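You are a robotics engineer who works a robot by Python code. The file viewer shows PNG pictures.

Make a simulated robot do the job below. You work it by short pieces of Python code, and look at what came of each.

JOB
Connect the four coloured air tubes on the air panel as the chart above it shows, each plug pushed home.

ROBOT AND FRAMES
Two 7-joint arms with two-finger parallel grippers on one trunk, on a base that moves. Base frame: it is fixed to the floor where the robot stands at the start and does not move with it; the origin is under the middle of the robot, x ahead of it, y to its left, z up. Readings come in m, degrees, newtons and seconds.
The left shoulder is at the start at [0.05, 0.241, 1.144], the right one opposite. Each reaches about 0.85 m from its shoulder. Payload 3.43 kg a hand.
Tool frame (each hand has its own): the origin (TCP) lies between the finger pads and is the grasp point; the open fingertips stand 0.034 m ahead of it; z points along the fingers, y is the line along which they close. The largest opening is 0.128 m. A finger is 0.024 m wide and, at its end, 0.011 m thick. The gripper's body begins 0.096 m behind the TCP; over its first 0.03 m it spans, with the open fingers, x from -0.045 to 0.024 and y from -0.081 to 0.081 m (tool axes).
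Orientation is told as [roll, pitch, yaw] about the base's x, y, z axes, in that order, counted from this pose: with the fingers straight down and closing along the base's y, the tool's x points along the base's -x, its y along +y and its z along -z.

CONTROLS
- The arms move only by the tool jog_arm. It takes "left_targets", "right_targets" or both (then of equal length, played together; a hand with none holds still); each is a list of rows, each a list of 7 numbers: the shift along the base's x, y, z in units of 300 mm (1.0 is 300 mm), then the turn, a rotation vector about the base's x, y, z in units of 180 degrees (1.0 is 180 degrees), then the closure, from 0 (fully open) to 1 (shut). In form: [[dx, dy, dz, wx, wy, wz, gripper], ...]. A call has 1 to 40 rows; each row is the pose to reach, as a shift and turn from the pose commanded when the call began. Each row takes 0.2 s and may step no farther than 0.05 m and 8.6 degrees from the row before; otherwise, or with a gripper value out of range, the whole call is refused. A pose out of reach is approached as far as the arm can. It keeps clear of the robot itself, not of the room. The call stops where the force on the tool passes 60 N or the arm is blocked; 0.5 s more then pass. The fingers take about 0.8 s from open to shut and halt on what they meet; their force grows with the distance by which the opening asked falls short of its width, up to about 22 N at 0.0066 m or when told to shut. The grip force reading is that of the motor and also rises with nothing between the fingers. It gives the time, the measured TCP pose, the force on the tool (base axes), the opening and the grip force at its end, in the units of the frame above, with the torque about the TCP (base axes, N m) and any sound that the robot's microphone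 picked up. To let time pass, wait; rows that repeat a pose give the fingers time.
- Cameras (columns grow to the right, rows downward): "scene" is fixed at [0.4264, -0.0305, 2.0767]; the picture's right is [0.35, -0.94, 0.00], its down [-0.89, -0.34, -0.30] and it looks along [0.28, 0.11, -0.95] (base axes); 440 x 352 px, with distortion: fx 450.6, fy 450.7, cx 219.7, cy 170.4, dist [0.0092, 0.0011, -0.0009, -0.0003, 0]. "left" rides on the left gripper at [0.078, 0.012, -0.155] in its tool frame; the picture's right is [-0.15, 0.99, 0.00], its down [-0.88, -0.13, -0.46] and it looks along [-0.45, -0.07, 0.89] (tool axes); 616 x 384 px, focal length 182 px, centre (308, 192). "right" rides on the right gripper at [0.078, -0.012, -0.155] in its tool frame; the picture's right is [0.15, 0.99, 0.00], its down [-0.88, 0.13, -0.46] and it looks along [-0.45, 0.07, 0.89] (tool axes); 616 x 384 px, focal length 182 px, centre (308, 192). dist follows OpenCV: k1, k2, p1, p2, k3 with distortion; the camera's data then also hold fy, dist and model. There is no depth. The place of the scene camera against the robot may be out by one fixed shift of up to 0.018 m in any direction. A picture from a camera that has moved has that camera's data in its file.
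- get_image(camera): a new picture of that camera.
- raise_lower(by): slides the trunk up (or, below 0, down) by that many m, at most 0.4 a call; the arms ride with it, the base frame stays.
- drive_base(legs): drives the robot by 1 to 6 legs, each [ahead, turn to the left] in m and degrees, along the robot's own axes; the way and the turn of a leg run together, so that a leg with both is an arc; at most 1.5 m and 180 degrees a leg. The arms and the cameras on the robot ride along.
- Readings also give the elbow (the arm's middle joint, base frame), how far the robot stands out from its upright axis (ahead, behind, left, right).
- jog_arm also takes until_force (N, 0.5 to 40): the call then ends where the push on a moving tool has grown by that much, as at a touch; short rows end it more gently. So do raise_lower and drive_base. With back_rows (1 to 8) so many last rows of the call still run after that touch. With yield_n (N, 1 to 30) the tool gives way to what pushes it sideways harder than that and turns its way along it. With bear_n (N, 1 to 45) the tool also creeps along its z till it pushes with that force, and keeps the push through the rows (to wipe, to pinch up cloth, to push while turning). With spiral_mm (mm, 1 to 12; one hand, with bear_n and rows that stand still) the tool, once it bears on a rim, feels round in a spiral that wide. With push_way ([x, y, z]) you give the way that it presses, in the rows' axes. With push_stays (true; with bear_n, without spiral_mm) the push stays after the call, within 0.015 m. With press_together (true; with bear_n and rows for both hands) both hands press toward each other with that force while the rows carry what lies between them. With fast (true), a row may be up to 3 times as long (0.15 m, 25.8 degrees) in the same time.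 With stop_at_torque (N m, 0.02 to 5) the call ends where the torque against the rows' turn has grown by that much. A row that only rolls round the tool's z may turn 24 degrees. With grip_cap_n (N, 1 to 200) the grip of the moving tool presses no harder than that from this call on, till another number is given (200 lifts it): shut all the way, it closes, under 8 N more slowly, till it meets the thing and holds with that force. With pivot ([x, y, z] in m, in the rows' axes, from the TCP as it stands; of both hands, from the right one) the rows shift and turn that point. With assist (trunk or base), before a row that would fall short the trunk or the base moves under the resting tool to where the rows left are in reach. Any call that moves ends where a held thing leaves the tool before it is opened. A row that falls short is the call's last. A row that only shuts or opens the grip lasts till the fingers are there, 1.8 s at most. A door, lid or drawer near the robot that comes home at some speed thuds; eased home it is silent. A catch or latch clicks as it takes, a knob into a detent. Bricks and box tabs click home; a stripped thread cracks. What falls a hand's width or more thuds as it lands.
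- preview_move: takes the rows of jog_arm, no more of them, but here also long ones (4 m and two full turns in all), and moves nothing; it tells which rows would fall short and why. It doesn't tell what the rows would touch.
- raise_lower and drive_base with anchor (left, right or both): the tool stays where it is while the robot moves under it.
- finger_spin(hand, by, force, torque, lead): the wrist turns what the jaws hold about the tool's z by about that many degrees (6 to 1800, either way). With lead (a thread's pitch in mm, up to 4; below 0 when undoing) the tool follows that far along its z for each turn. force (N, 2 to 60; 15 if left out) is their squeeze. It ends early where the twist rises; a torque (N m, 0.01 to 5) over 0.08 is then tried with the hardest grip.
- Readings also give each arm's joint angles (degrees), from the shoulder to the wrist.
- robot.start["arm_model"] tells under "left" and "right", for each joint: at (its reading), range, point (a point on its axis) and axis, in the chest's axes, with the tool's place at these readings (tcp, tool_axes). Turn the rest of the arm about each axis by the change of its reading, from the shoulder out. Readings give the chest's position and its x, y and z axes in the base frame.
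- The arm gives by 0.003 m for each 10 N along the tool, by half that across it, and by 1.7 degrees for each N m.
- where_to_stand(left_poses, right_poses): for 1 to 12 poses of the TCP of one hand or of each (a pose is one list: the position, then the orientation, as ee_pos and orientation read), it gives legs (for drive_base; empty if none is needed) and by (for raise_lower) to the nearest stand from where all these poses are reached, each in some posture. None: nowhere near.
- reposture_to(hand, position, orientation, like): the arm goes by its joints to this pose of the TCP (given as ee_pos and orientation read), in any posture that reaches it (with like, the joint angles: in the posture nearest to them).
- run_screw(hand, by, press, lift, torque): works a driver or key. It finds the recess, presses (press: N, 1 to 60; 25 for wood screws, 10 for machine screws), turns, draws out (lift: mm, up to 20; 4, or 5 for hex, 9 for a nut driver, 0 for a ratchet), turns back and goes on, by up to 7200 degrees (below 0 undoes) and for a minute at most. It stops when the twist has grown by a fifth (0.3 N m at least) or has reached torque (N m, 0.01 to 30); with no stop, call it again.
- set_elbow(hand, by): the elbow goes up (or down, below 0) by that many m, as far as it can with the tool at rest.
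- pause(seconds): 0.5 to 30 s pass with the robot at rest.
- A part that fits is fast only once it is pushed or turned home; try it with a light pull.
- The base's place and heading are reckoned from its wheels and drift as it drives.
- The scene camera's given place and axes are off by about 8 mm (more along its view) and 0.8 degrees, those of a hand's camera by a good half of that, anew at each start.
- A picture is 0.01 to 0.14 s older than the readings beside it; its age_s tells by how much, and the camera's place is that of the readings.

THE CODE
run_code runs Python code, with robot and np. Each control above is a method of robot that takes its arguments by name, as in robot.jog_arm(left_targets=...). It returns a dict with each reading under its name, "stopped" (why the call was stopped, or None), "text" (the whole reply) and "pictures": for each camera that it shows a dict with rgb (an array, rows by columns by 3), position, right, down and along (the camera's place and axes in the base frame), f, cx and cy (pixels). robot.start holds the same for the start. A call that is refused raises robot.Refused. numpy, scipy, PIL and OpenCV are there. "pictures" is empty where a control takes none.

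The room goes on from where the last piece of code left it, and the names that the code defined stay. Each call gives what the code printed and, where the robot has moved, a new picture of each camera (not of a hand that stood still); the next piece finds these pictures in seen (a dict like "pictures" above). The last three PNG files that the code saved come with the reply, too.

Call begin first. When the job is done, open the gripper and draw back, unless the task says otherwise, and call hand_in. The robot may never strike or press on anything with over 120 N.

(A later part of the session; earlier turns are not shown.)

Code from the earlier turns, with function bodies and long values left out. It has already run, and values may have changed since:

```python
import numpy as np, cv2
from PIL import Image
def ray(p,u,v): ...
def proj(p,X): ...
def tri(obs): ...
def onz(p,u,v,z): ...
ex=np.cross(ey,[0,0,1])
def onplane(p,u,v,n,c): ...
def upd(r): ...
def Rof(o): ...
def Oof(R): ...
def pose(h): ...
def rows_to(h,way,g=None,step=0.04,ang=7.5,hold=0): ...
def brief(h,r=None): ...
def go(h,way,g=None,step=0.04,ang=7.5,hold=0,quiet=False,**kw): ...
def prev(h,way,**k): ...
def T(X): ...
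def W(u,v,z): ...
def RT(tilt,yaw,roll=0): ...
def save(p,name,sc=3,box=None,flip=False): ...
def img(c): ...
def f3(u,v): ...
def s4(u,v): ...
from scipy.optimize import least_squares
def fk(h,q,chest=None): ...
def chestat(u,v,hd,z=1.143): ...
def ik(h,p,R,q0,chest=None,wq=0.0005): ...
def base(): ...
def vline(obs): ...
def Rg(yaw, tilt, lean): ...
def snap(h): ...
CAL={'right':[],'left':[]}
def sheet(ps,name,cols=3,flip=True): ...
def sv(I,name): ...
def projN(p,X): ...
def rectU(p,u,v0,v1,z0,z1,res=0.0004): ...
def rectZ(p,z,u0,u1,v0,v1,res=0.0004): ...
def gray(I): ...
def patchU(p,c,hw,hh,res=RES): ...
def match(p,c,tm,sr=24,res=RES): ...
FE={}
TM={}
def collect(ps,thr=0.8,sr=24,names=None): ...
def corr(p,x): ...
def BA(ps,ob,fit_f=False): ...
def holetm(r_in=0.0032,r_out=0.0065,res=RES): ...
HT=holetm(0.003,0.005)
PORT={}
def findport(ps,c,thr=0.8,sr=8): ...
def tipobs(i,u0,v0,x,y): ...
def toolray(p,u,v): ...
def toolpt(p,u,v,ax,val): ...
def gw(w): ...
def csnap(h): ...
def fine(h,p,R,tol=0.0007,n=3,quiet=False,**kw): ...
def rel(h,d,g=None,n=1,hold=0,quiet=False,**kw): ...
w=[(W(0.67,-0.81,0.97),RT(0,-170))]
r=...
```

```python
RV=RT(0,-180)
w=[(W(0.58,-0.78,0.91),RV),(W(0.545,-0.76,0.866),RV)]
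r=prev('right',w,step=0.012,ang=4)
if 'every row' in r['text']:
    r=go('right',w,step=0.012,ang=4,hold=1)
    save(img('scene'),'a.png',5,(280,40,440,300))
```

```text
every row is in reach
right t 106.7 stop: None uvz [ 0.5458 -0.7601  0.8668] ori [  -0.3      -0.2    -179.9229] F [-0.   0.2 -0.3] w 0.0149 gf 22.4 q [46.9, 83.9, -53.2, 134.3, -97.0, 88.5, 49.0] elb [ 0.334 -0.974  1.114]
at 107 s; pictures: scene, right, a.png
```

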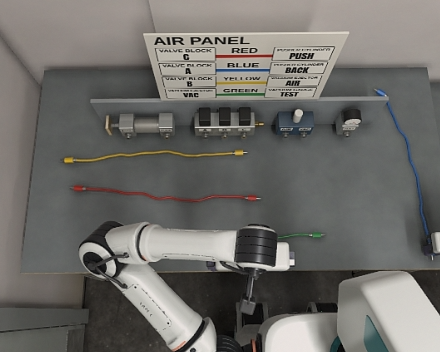

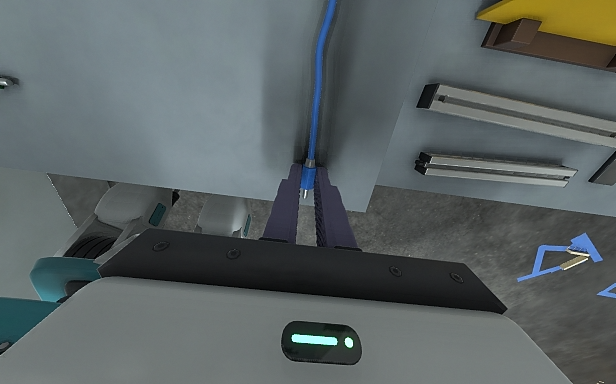

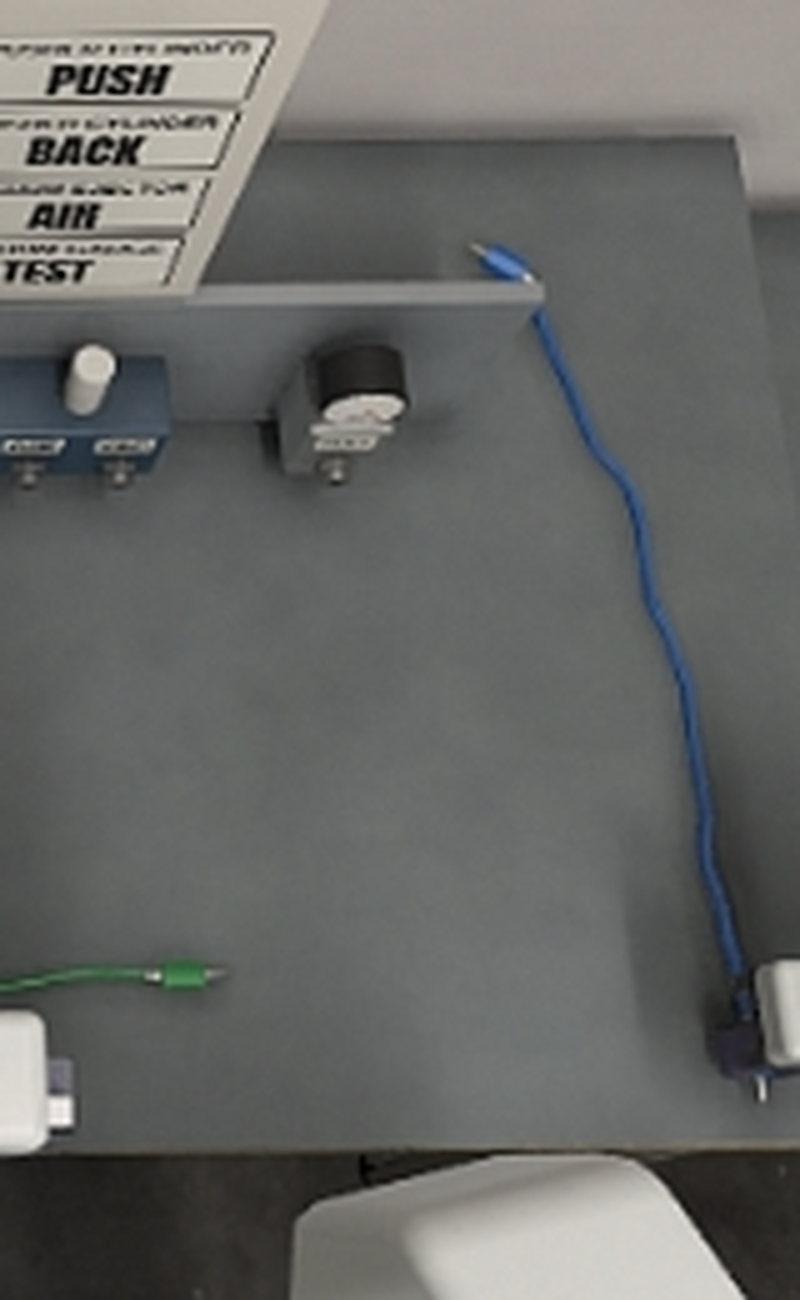

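```python
r=go('right',[(W(0.545,-0.76,0.853),RV)],step=0.0015,until_force=2.5)
r=rel('right',[0,0,0],g=gw(0.04),hold=2)
r=go('right',[(W(0.55,-0.76,0.93),RV)],step=0.02,hold=1)
p=csnap('right');save(p,'a.png',3,flip=True)
w=[(W(0.60,-0.62,0.95),RT(5,-140)),(W(0.59,-0.47,0.92),RT(15,-90))]
r=prev('right',w)
if 'every row' in r['text']:
    r=go('right',w,step=0.025,hold=2)
    G1=csnap('right');sv(rectZ(G1,0.8265,0.65,0.54,-0.38,-0.52,0.0002),'b.png')
```

```text
right t 109.2 stop: stopped in row 10 (right hand): the force on the tool changed by as much as was asked; the commanded pose now lies on the row's line, as far along as the tool got uvz [ 0.5466 -0.76    0.8542] ori [   0.2       0.1    -179.9229] F [ 1.1 -0.3  0.3] w 0.0149 gf 21.9 q [45.5, 83.7, -54.2, 134.4, -99.4, 87.0, 49.4] elb [ 0.337 -0.977  1.108]
right t 110.3 stop: None uvz [ 0.5451 -0.7598  0.8555] ori [   0.2       0.1    -179.9229] F [-0.   0.2 -0.7] w 0.0394 gf 0.0 q [45.4, 83.9, -54.3, 134.6, -99.4, 86.9, 49.5] elb [ 0.335 -0.973  1.115]
right t 111.6 stop: None uvz [ 0.5498 -0.7605  0.9294] ori [   0.1       0.2    -179.9229] F [0.3 0.2 0.8] w 0.0394 gf 0.1 q [54.1, 82.9, -46.0, 134.3, -87.4, 98.8, 49.9] elb [ 0.341 -0.974  1.117]
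every row is in reach
right t 115.0 stop: None uvz [ 0.5885 -0.47    0.9211] ori [ -0.1    -15.4    -90.3229] F [0.7 0.6 0.1] w 0.0394 gf 0.1 q [96.9, 10.8, -94.9, 106.7, -82.9, 99.9, 5.7] elb [ 0.599 -0.707  1.178]
at 115 s; pictures: scene, right, a.png, b.png
```

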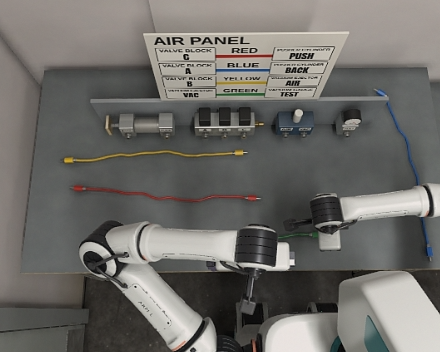

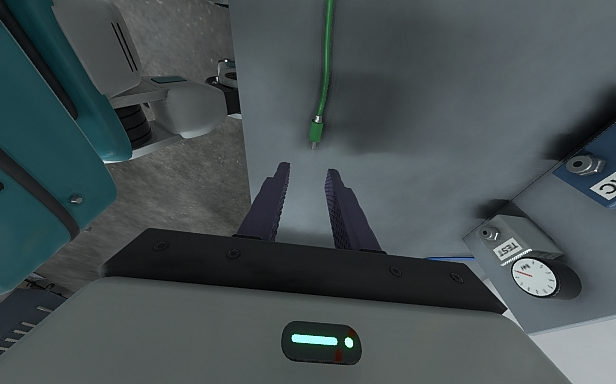

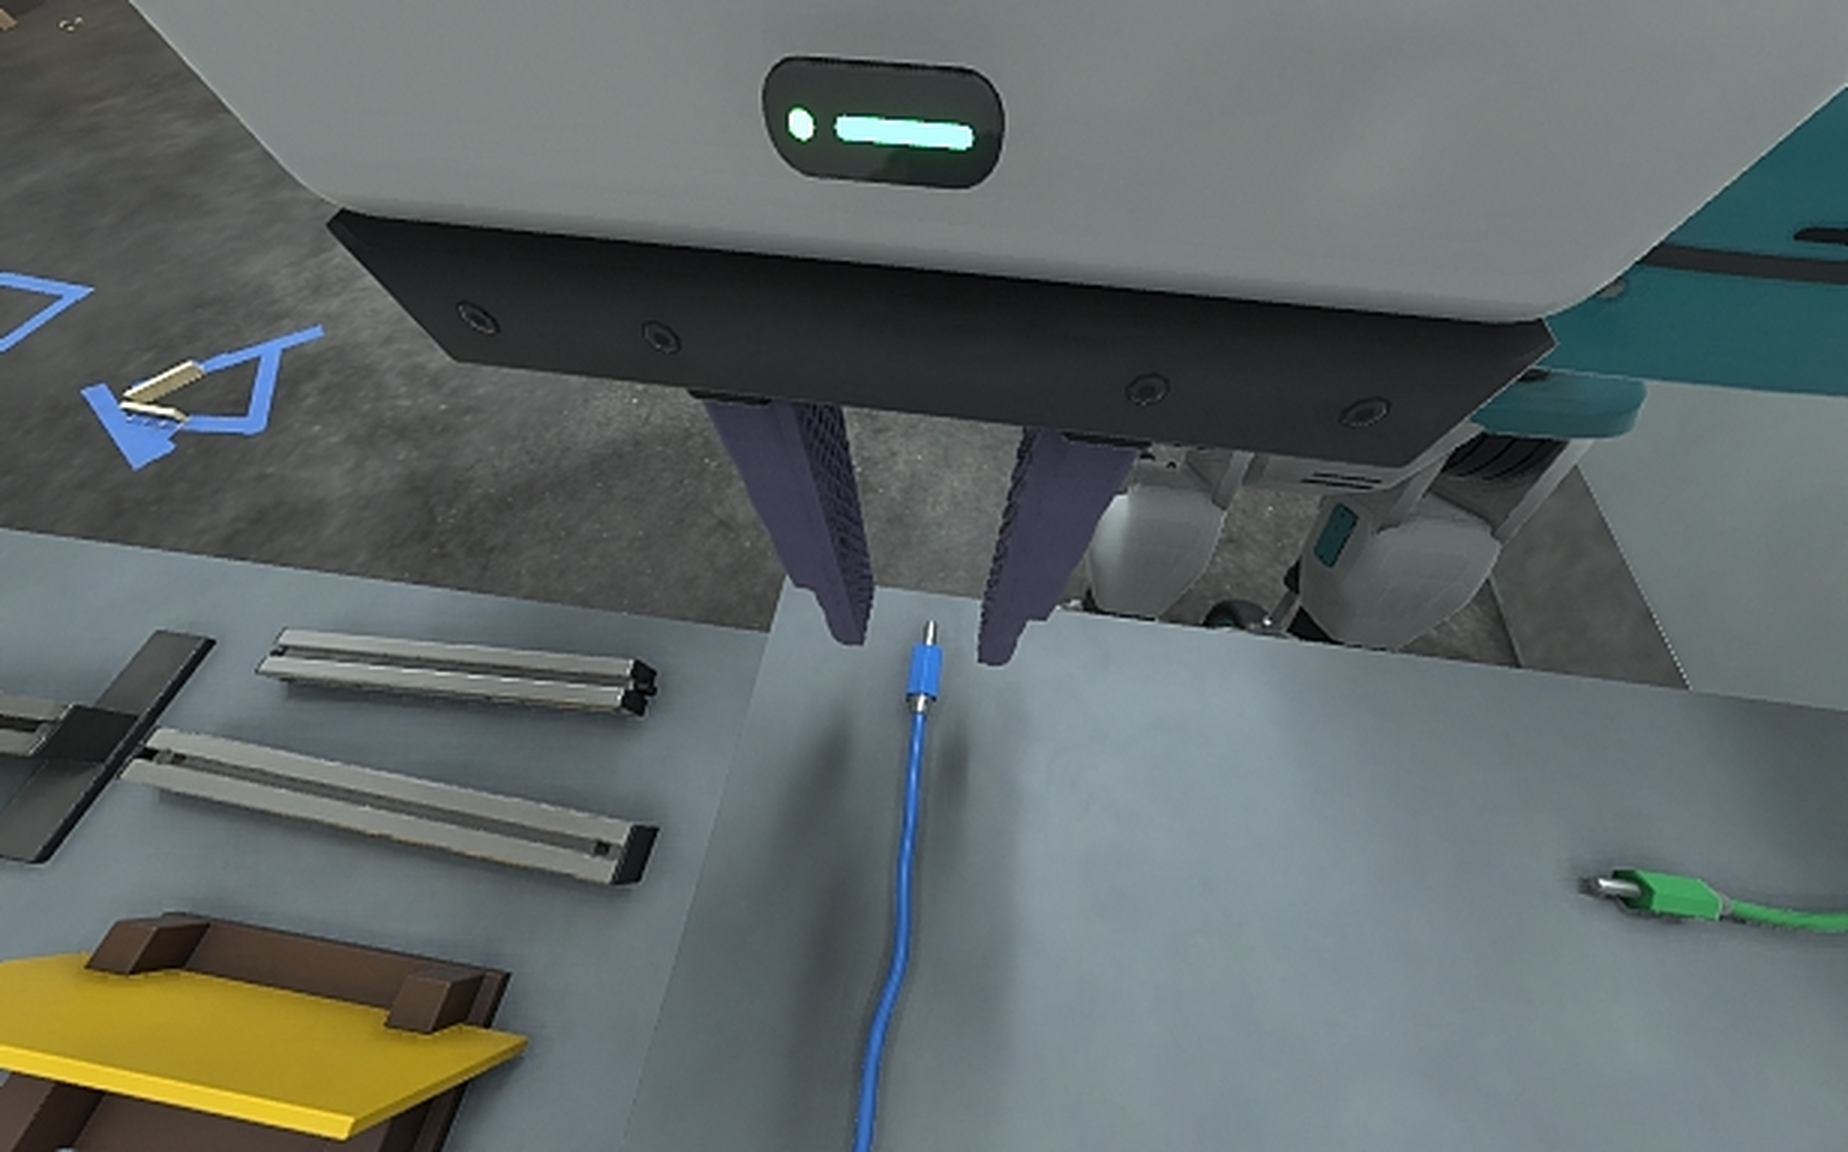

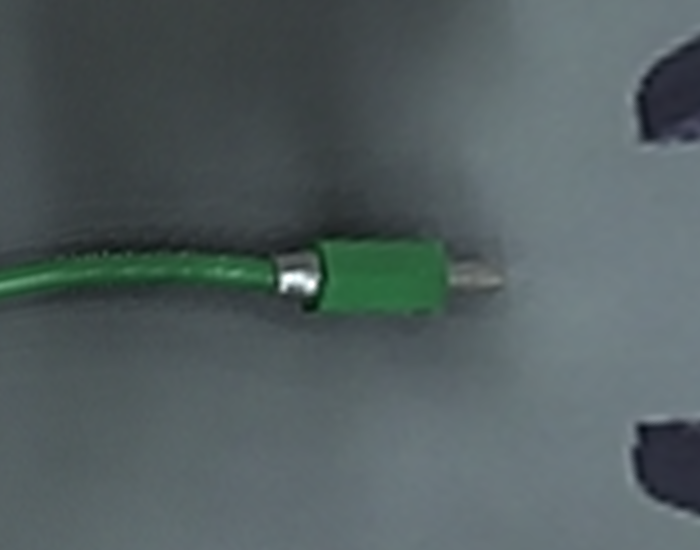

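```python
ZA=0.827;TILT=15
def cmask(I,col):
    hsv=cv2.cvtColor(I,cv2.COLOR_RGB2HSV).astype(int);H,S,V=hsv[...,0],hsv[...,1],hsv[...,2]
    m={'green':(H>50)&(H<85)&(S>90),'red':((H<8)|(H>170))&(S>100),'yellow':(H>18)&(H<35)&(S>110),'blue':(H>98)&(H<116)&(S>135)}[col]
    return (m&(V>25)).astype(np.uint8)
def findplug(p,col,u,v,rad=0.05,name='b.png',res=0.0002):
    I=rectZ(p,ZA,u+rad,u-rad,v+rad,v-rad,res);m=cmask(I,col)
    m=cv2.morphologyEx(m,cv2.MORPH_CLOSE,np.ones((7,7),np.uint8))
    k=cv2.getStructuringElement(cv2.MORPH_ELLIPSE,(51,51));o=cv2.morphologyEx(m,cv2.MORPH_OPEN,k)
    n,lab,st,cen=cv2.connectedComponentsWithStats(o)
    if n<2: sv(I,name);return None
    i=1+np.argmin(np.linalg.norm(cen[1:]-np.array(I.shape[:2])/2,axis=1))
    ys,xs=np.nonzero(lab==i);c=cen[i]
    (_,_),(a,b),ang=cv2.minAreaRect(np.stack([xs,ys],1).astype(np.float32))
    if b>a: ang+=90;a,b=b,a
    d=np.array([np.cos(np.radians(ang)),np.sin(np.radians(ang))])
    yaw=np.degrees(np.arctan2(-d[0],-d[1]))
    J=I.copy();cv2.circle(J,tuple(int(x) for x in c),3,(255,255,255),-1);cv2.line(J,tuple(int(x) for x in c-d*200),tuple(int(x) for x in c+d*200),(255,0,255),1);sv(J,name)
    out=(round(u+rad-c[1]*res,4),round(v+rad-c[0]*res,4),round(float(yaw),1),round(a*res,4),round(b*res,4));print(col,'u,v,yaw(mod180),len,wid',out);return out
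def dirv(yaw): return W(np.cos(np.radians(yaw)),np.sin(np.radians(yaw)),0)
def gpose(u,v,yaw):
    R=RT(TILT,yaw);return W(u,v,ZA)-0.004*dirv(yaw)-0.0305*R[:,2],R
HELD={}
def grasp(h,u,v,yaw,col,op=0.034):
    p,R=gpose(u,v,yaw)
    go(h,[(p+[0,0,0.025],R)],g=gw(op),step=0.02,hold=2,quiet=True)
    fine(h,p+[0,0,0.025],R,n=1,quiet=True)
    r=go(h,[(p,R)],step=0.003,until_force=3,hold=1)
    print('err mm',(T(pose(h)[0]-p)*1000).round(1))
    q=csnap(h);findplug(q,col,u,v)
    return q
def close(h):
    r=rel(h,[0,0,0],g=1.0,hold=4,grip_cap_n=200)
    q=csnap(h);HELD[h]=q;save(q,'c.png',8,(260,130,360,230),flip=True);return q
o=findplug(G1,'green',0.595,-0.455,name='a.png')
q=grasp('right',o[0],o[1],-90,'green')
```

```text
green u,v,yaw(mod180),len,wid (np.float64(0.5949), np.float64(-0.4561), 90.8, 0.0254, 0.0158)
right t 119.4 stop: stopped in row 10 (right hand): the force on the tool changed by as much as was asked; the commanded pose now lies on the row's line, as far along as the tool got uvz [ 0.5957 -0.4435  0.8564] ori [ -0.3    -15.     -90.0229] F [-0.2 -0.2  0.3] w 0.0338 gf 0.1 q [90.6, 5.6, -100.5, 100.6, -89.9, 94.6, 5.0] elb [ 0.604 -0.682  1.14 ]
err mm [ 0.8  0.7 -0.1]
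green u,v,yaw(mod180),len,wid (np.float64(0.5938), np.float64(-0.4569), 90.0, 0.0264, 0.0156)
at 119 s; pictures: scene, right, a.png, b.png
```

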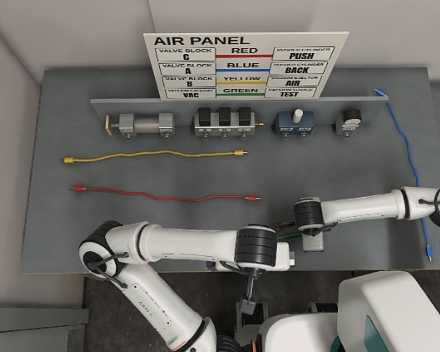

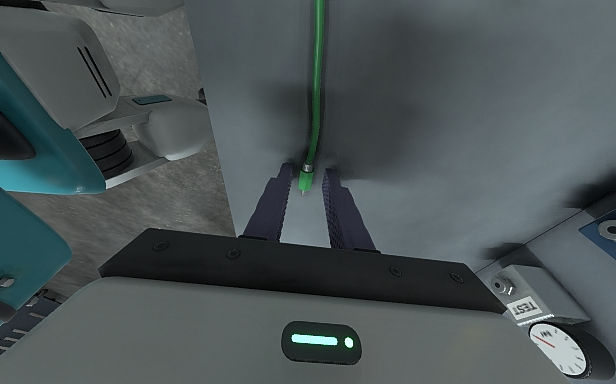

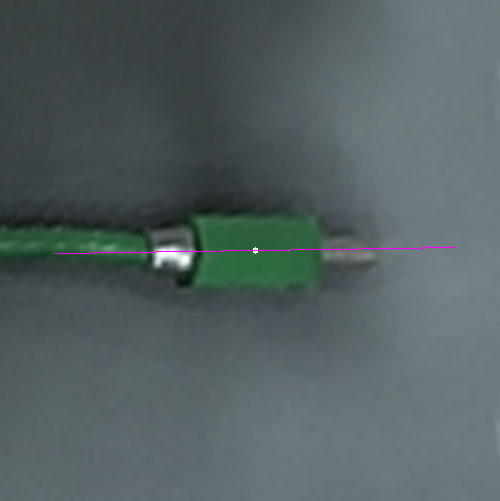

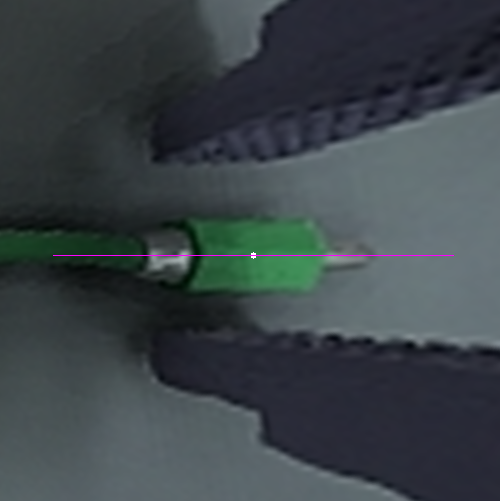

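```python
rel('right',[0,0,0.0007],quiet=True)
q=close('right')
def record(h,col,yaw):
    q=HELD[h];c=T(q['tcp']+0.0305*q['Rt'][:,2]+0.004*dirv(yaw))
    o=findplug(q,col,c[0],c[1])
    ct=q['Rt'].T@(W(o[0],o[1],ZA)-q['tcp']);print('sleeve centre in tool',ct);ct[1]=0
    dt=q['Rt'].T@dirv(yaw);dt[1]=0;dt/=np.linalg.norm(dt)
    PL[h]=(ct,dt);print(PL[h])
PL={}
record('right','green',-90)
a,B=pose('right')
r=go('right',[(a+[0,0,0.05],B)],step=0.012,hold=1)
q=csnap('right');save(q,'a.png',8,(260,130,360,230),flip=True)
```

```text
right t 121.5 stop: None uvz [ 0.5949 -0.4444  0.8581] ori [ -0.3    -15.     -90.0229] F [0.  0.1 1.1] w 0.0146 gf 21.7 q [90.7, 5.6, -100.3, 100.6, -89.7, 94.7, 5.0] elb [ 0.604 -0.679  1.139]
green u,v,yaw(mod180),len,wid (np.float64(0.5957), np.float64(-0.4578), -90.8, 0.0263, 0.0151)
sleeve centre in tool [-0.0049  0.001   0.0335]
(array([-0.0049,  0.    ,  0.0335]), array([-0.9659,  0.    ,  0.2588]))
right t 122.9 stop: None uvz [ 0.5953 -0.4446  0.9089] ori [ -0.3    -14.9    -89.9229] F [ 1.  -0.8  0.1] w 0.0146 gf 22.0 q [95.3, 6.4, -95.5, 101.7, -84.3, 99.0, 4.9] elb [ 0.602 -0.687  1.166]
at 123 s; pictures: scene, right, c.png, b.png, a.png
```

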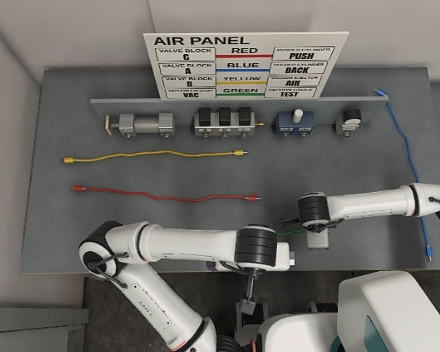

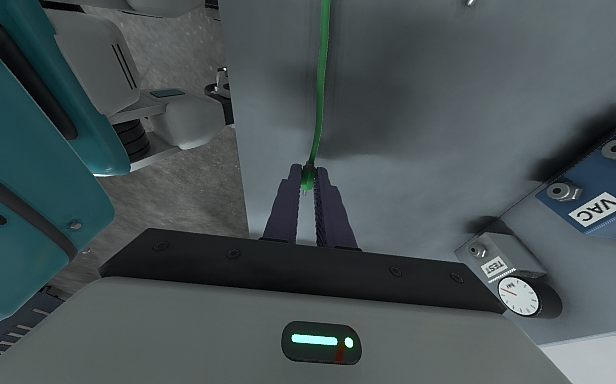

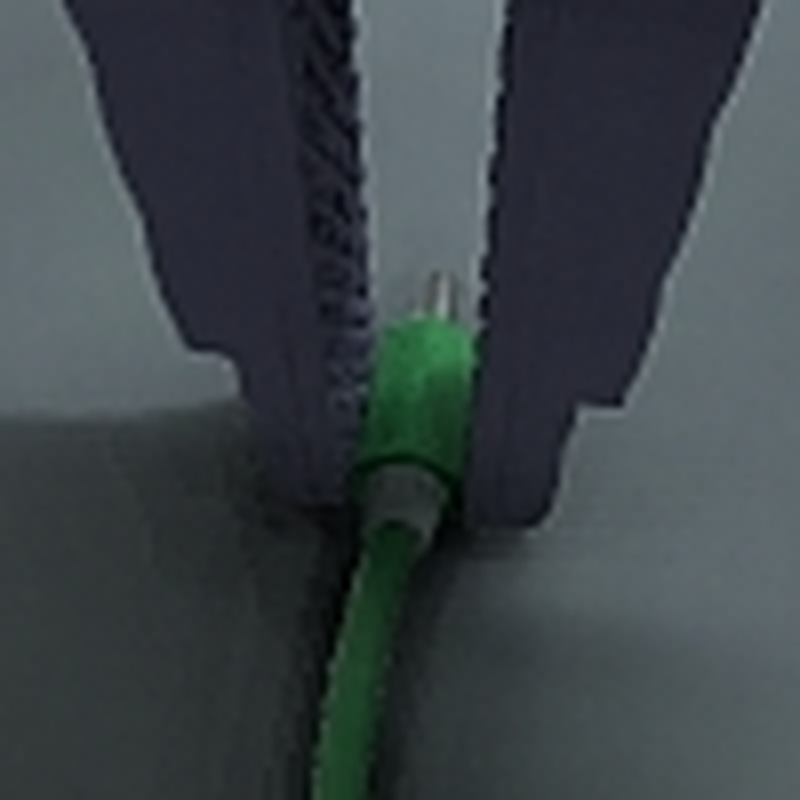

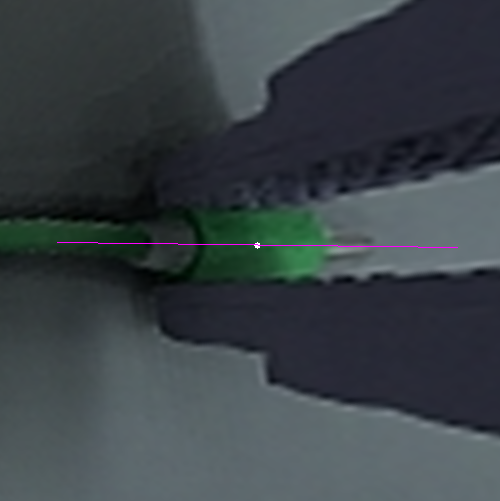

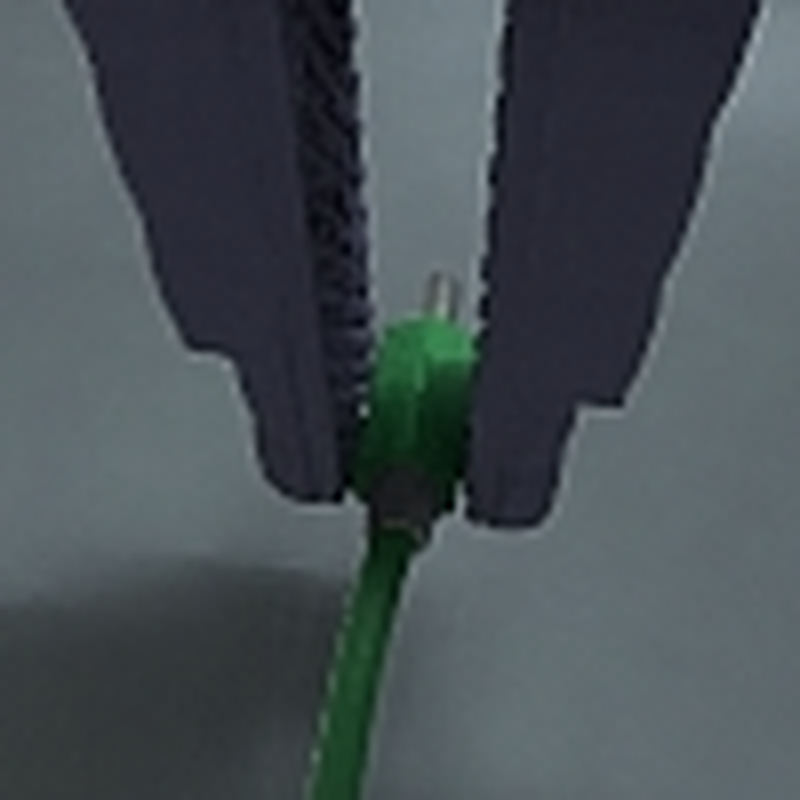

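```python
TIP=0.026
def ipose(h,port,gap,yaw=0,pitch=0):
    ct,dt=PL[h]
    tl=np.degrees(np.arctan2(dt[2],-dt[0]))
    R=RT(tl+pitch,yaw)
    return W(*port)-gap*ex-R@(ct+TIP*dt),R
def tipnow(h):
    a,B=pose(h);ct,dt=PL[h];return T(a+B@(ct+TIP*dt))
p,R=ipose('right',PORT['TEST'],0.03)
w=[(W(0.70,-0.54,0.91),RT(15,-60)),(p+W(-0.02,0,0),R),(p,R)]
r=prev('right',w,step=0.015,ang=5)
if 'every row' in r['text']:
    r=go('right',w,step=0.015,ang=5,hold=2)
    q=csnap('right');save(q,'a.png',8,(260,130,360,230),flip=True);print(tipnow('right'))
    sv(rectU(q,0.882,-0.34,-0.62,0.97,0.82,0.0003),'b.png')
```

```text
every row is in reach
right t 128.6 stop: None uvz [ 0.8001 -0.5491  0.9018] ori [  0.2    -15.3     -0.2229] F [-0.1 -0.1 -0.7] w 0.0145 gf 22.1 q [94.6, 28.8, -98.0, 89.8, -99.5, 76.8, -117.1] elb [ 0.572 -0.8    1.16 ]
[ 0.8397 -0.5491  0.8709]
at 129 s; pictures: scene, right, a.png, b.png
```

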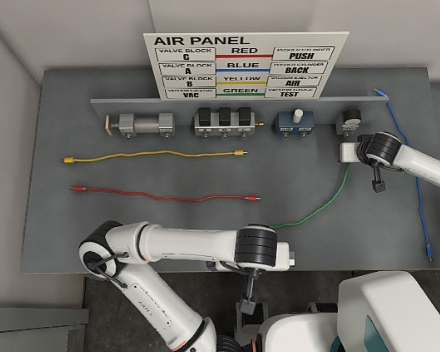

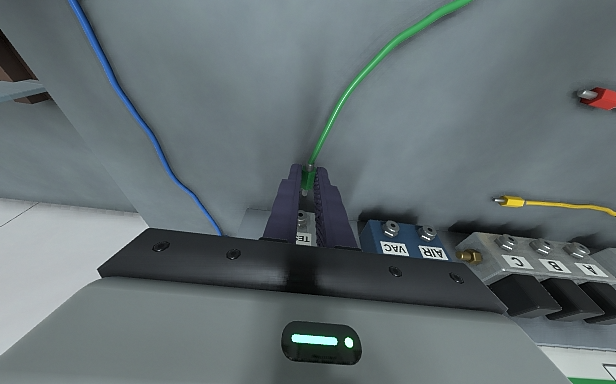

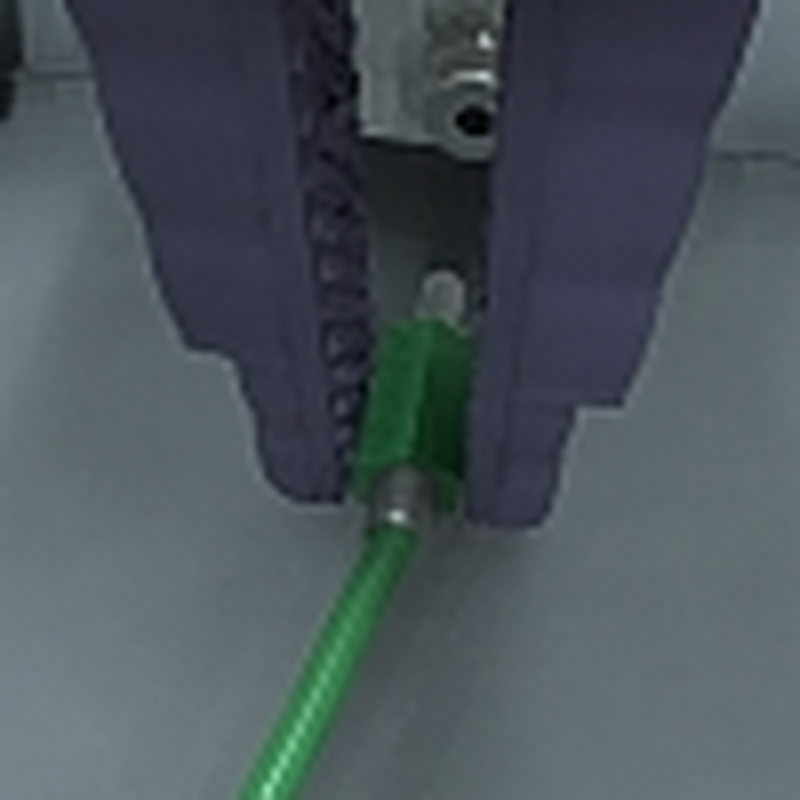

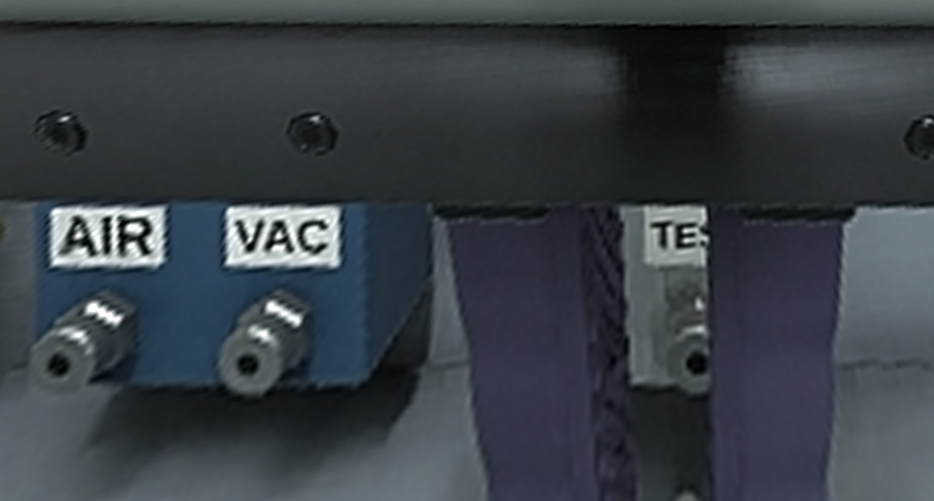

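```python
FE0={k:v.copy() for k,v in FE.items()}
PORT0={k:np.array([0.8675,v,0.8732]) for k,v in {'TEST':-0.5497,'VAC':-0.4255,'AIR':-0.3733,'C':-0.2540,'B':-0.1985,'A':-0.1425}.items()}
DR=np.zeros(3)
def drift(X,d):
    c=np.array([0.8675,-0.3]);th=d[2];Rz=np.array([[np.cos(th),-np.sin(th)],[np.sin(th),np.cos(th)]])
    return np.r_[Rz@(X[:2]-c)+c+d[:2],X[2]]
def localize(views,sr=24,thr=0.85,show=True):
    global DR
    ob=[]
    for p in views:
        for nm in FE0:
            px,sc=match(p,drift(FE0[nm],DR),TM[nm],sr)
            if sc>thr: ob.append((p,nm,FE0[nm],px))
    def f(d): return np.r_[np.concatenate([projN(p,W(*drift(X,d)))-px for p,nm,X,px in ob])/0.3,(d[2]-DR[2])/0.01]
    d=least_squares(f,DR,x_scale=0.001,loss='soft_l1').x
    for p in views:
        for nm in PORT0:
            px,sc=match(p,drift(PORT0[nm],d),HT,5)
            if sc>0.85: ob.append((p,'h'+nm,PORT0[nm],px))
    r=least_squares(f,d,x_scale=0.001,loss='soft_l1');DR=r.x
    if show: print('drift mm,deg',(DR[:2]*1000).round(1),np.degrees(DR[2]).round(2),[(o[1],tuple(e.round(1).tolist())) for o,e in zip(ob,r.fun[:-1].reshape(-1,2)*0.3)])
    for k in PORT0: PORT[k]=drift(PORT0[k],DR)
localize([q]);localize([q,G1,HELD['right']])
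def aim(h,q,port,name='a.png'):
    ct,dt=PL[h];a,B=q['tcp'],q['Rt']
    tip=a+B@(ct+TIP*dt)
    x0,y0,sc=270,145,10
    J=np.array(Image.fromarray(q['rgb'][y0:y0+90,x0:x0+80]).resize((800,900),Image.LANCZOS))
    def P_(X): u,v=projN(q,X);return (int((u-x0+.5)*sc),int((v-y0+.5)*sc))
    for t,colr in [(-0.012,(255,255,0)),(0.012,(255,255,0)),(TIP,(255,0,255))]: cv2.drawMarker(J,P_(a+B@(ct+t*dt)),colr,cv2.MARKER_CROSS,14,1)
    cv2.drawMarker(J,P_(W(*PORT[port])),(0,255,255),cv2.MARKER_TILTED_CROSS,14,1)
    sv(J[::-1,::-1],name)
    px,scr=match(q,PORT[port],HT,6)
    print('tip',T(tip),'port',PORT[port],'hole seen',None if px is None else T(onplane(q,*px,ex,PORT[port][0])),round(scr,2))
aim('right',q,'TEST')
```

```text
drift mm,deg [-0.2  0.6] 0.09 [('VAC', (0.0, -0.2)), ('AIR', (-0.2, -0.1)), ('A', (0.1, -0.1)), ('B', (0.2, -0.2)), ('C', (0.2, -0.1)), ('hTEST', (0.6, -0.0)), ('hVAC', (0.0, -0.0)), ('hAIR', (-0.1, 0.0)), ('hC', (-0.5, 0.1)), ('hB', (-0.5, 0.1)), ('hA', (0.0, 0.2))]
drift mm,deg [-0.3  0.4] 0.09 [('VAC', (-0.1, -0.2)), ('AIR', (-0.2, -0.1)), ('A', (0.1, -0.2)), ('B', (0.2, -0.2)), ('C', (0.1, -0.1)), ('TEST', (0.0, -2.2)), ('dial', (-0.3, -2.4)), ('TEST', (0.9, -2.7)), ('hTEST', (0.4, -0.1)), ('hVAC', (-0.1, -0.1)), ('hAIR', (-0.2, -0.1)), ('hC', (-0.5, 0.0)), ('hB', (-0.6, 0.0)), ('hA', (-0.0, 0.1))]
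tip [ 0.8397 -0.5491  0.8709] port [ 0.8676 -0.5493  0.8732] hole seen [ 0.8676 -0.5499  0.8735] 0.91
at 129 s; pictures: a.png
```

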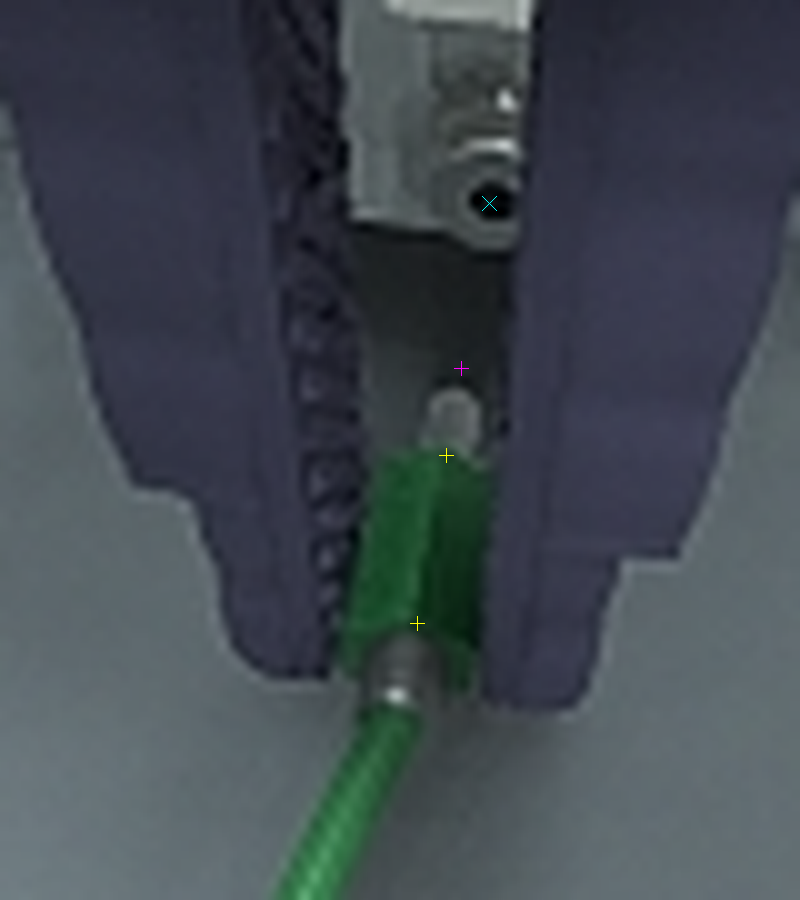

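```python
CAL['left']=[]
for (u,v,z,tl,yw) in [(0.66,-0.18,1.03,30,10),(0.77,-0.02,0.96,40,15),(0.76,0.04,0.95,35,50),(0.78,-0.10,0.96,15,50),(0.78,-0.10,0.94,45,0),(0.79,-0.19,0.94,25,0),(0.77,-0.22,0.94,45,25),(0.77,-0.20,0.95,45,-25),(0.76,-0.30,0.94,40,-35)]:
    w=[(W(u,v,z),RT(tl,yw))]
    r=robot.preview_move(left_targets=rows_to('left',w))
    if 'every row' not in r['text']: print('skip',u,v,r['text']);continue
    go('left',w,hold=2,step=0.03);CAL['left'].append(snap('left'))
sheet(CAL['left'],'sh.png')
```

```text
left t 130.8 stop: None uvz [ 0.6562 -0.1792  1.0285] ori [  0.1    -30.       9.7771] F [-0.1 -0.3 -0.5] w 0.128 gf 0.1 q [106.2, 62.8, -84.9, 135.7, -100.6, 94.4, -98.8] elb [0.443 0.08  1.185]
left t 132.7 stop: None uvz [ 0.7724 -0.0192  0.9615] ori [ -0.2    -40.2     15.1771] F [-0.7  0.3  0. ] w 0.128 gf 0.1 q [90.4, 77.7, -91.1, 116.2, -124.4, 66.9, -119.0] elb [0.377 0.112 1.143]
left t 134.2 stop: None uvz [0.7604 0.0371 0.9492] ori [ -0.1    -35.      49.9771] F [-0.2  0.6  0.3] w 0.128 gf 0.0 q [89.4, 69.3, -89.6, 106.0, -125.2, 88.0, -92.6] elb [0.42  0.096 1.141]
left t 135.9 stop: None uvz [ 0.7793 -0.0984  0.9605] ori [  0.     -14.9     50.1771] F [-0.2 -0.7 -0.6] w 0.128 gf 0.1 q [90.2, 50.1, -83.3, 92.0, -104.6, 97.1, -89.7] elb [0.508 0.04  1.152]
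left t 138.1 stop: None uvz [ 0.7804 -0.0982  0.9405] ori [  0.5    -45.      -0.5229] F [-0.9 -0.8  0.6] w 0.128 gf 0.1 q [80.6, 73.8, -88.1, 121.0, -134.1, 57.7, -120.0] elb [0.398 0.11  1.132]
left t 139.5 stop: None uvz [ 0.7903 -0.1903  0.9387] ori [  0.2    -24.9      0.1771] F [-0.9 -0.6 -0.6] w 0.128 gf 0.1 q [86.1, 50.8, -85.9, 106.0, -112.9, 78.0, -122.7] elb [0.503 0.042 1.144]
left t 140.9 stop: None uvz [ 0.7708 -0.2221  0.9404] ori [ -0.8    -45.2     25.3771] F [-0.1 -0.7  0.2] w 0.128 gf 0.2 q [82.6, 40.2, -91.4, 118.6, -142.1, 97.2, -78.2] elb [ 0.542 -0.001  1.123]
left t 142.9 stop: None uvz [ 0.77   -0.1996  0.95  ] ori [  0.5    -44.8    -25.2229] F [ 0.6 -0.4  0.3] w 0.128 gf 0.0 q [86.4, 68.9, -93.7, 121.6, -122.3, 46.9, -139.9] elb [0.422 0.095 1.149]
left t 144.4 stop: None uvz [ 0.7586 -0.3     0.939 ] ori [ -0.3    -40.2    -34.7229] F [-0.   0.4  0.3] w 0.128 gf 0.0 q [85.1, 53.7, -93.0, 118.9, -120.5, 51.8, -139.8] elb [0.492 0.053 1.146]
at 144 s; pictures: scene, left, sh.png
```

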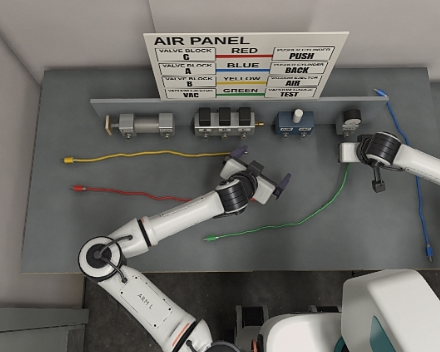

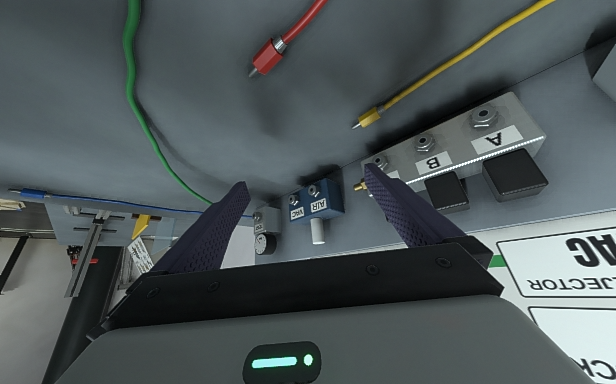

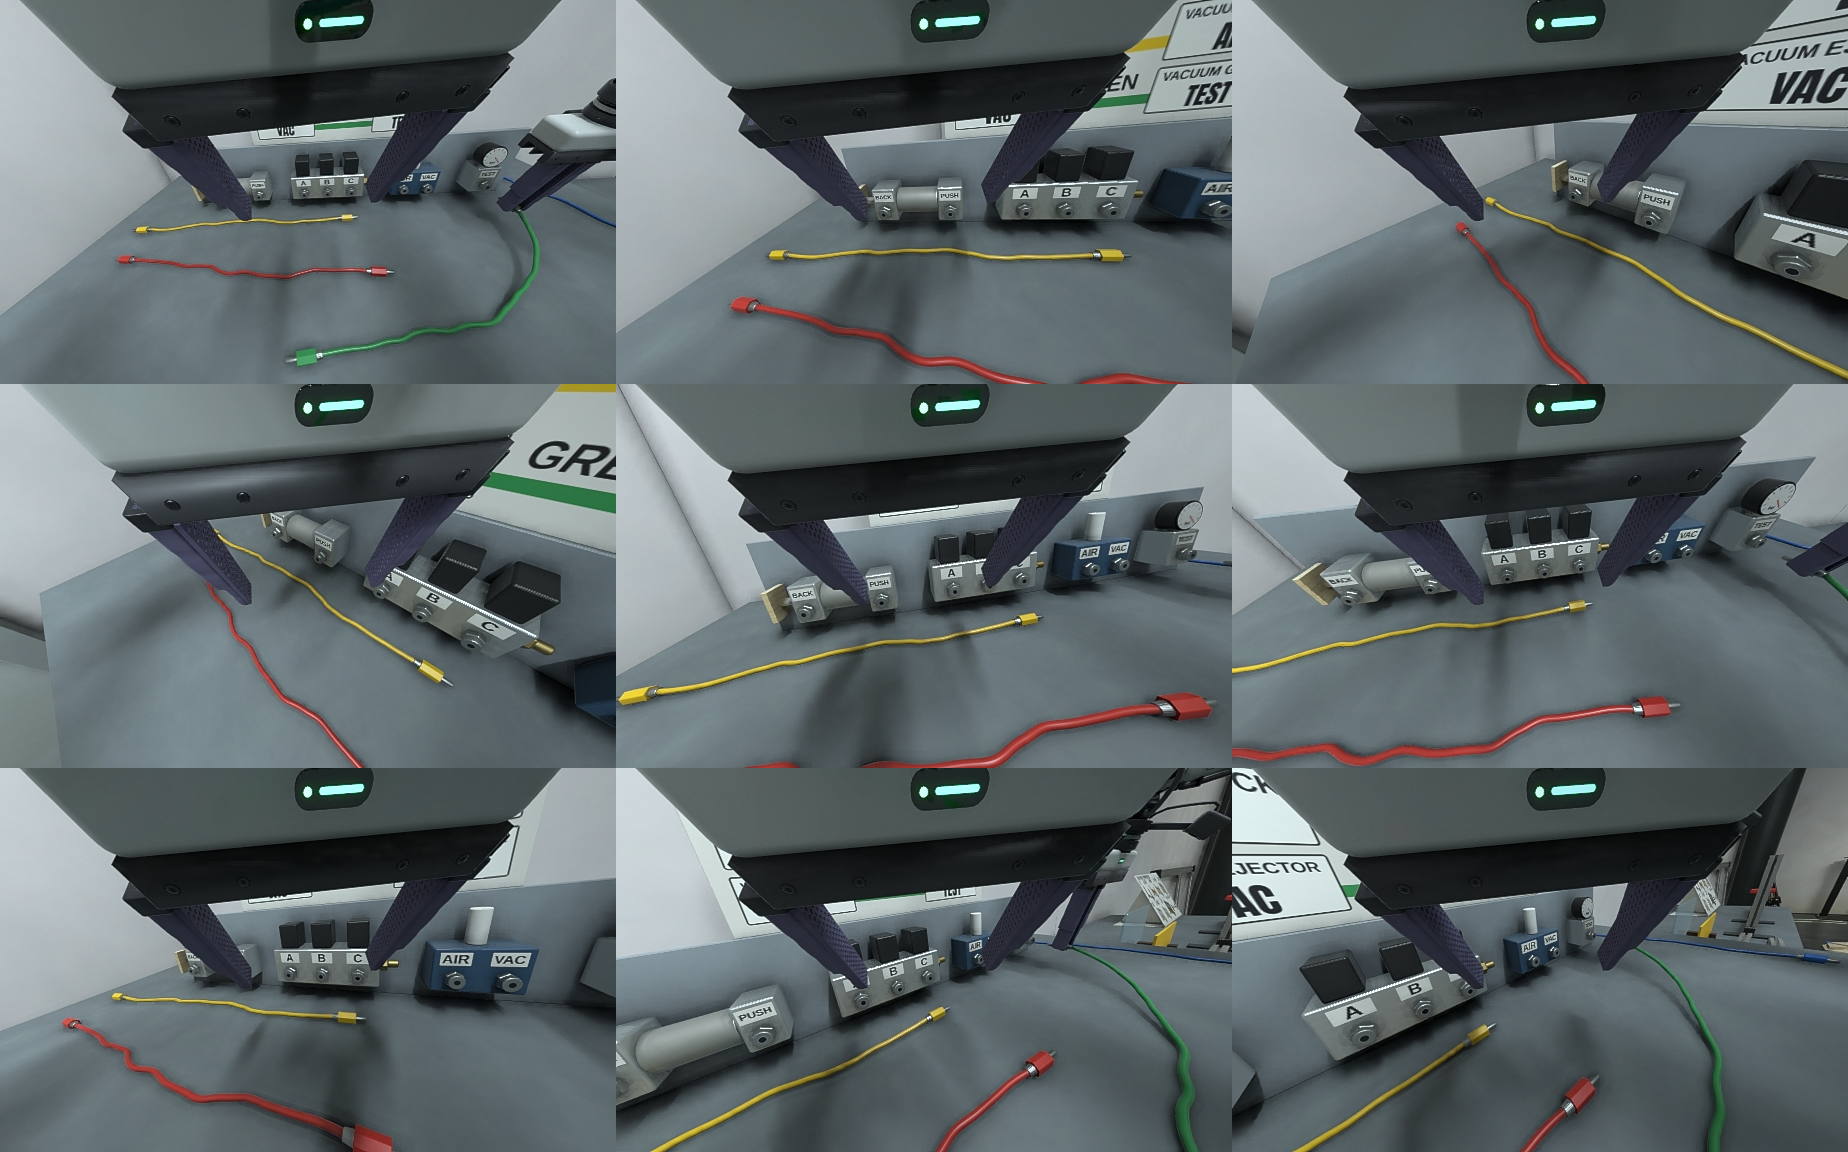

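```python
L_=CAL['left']
sv(np.vstack([rectU(L_[i],0.881,0.14,-0.30,0.94,0.84,0.0004) for i in (1,4,5,7)]),'a.png')
ob=collect(L_,0.82,sr=30);print([(o[0],o[1],round(o[3],2)) for o in ob])
xl,Xl,res=BA(L_,ob);print({k:((Xl[k]-drift(FE0[k],DR))*1000).round(1) for k in Xl})
```

```text
[(0, 'TEST', 0.85), (0, 'dial', 0.87), (0, 'VAC', 0.93), (0, 'A', 0.87), (0, 'C', 0.83), (1, 'A', 0.91), (1, 'B', 0.88), (1, 'C', 0.93), (3, 'B', 0.87), (3, 'C', 0.86), (4, 'VAC', 0.95), (4, 'AIR', 0.93), (4, 'A', 0.9), (5, 'TEST', 0.86), (5, 'VAC', 0.94), (5, 'A', 0.9), (5, 'B', 0.91), (5, 'C', 0.9), (6, 'VAC', 0.96), (6, 'AIR', 0.95), (6, 'A', 0.93), (6, 'B', 0.9), (7, 'AIR', 0.91), (7, 'B', 0.92), (7, 'C', 0.93), (8, 'VAC', 0.92), (8, 'AIR', 0.93), (8, 'A', 0.94), (8, 'B', 0.94)]
rms px 0.20686806199222943 rot deg [0.1926 0.1741 0.1861] [0.0992 0.1234 0.0659] t [ 0.0042 -0.0063  0.0041] [0.0007 0.0009 0.0005]
{'A': array([-3. , -1.7,  0.6]), 'AIR': array([ 0. , -1.3,  0.1]), 'B': array([-2.3, -0.7,  0.3]), 'C': array([-2.4, -0.5,  0.4]), 'TEST': array([ 0.7, -0.9, -0.3]), 'VAC': array([ 1.1, -1.6, -0.5]), 'dial': array([-1.6,  1.8,  0.8])}
at 144 s; pictures: a.png
```

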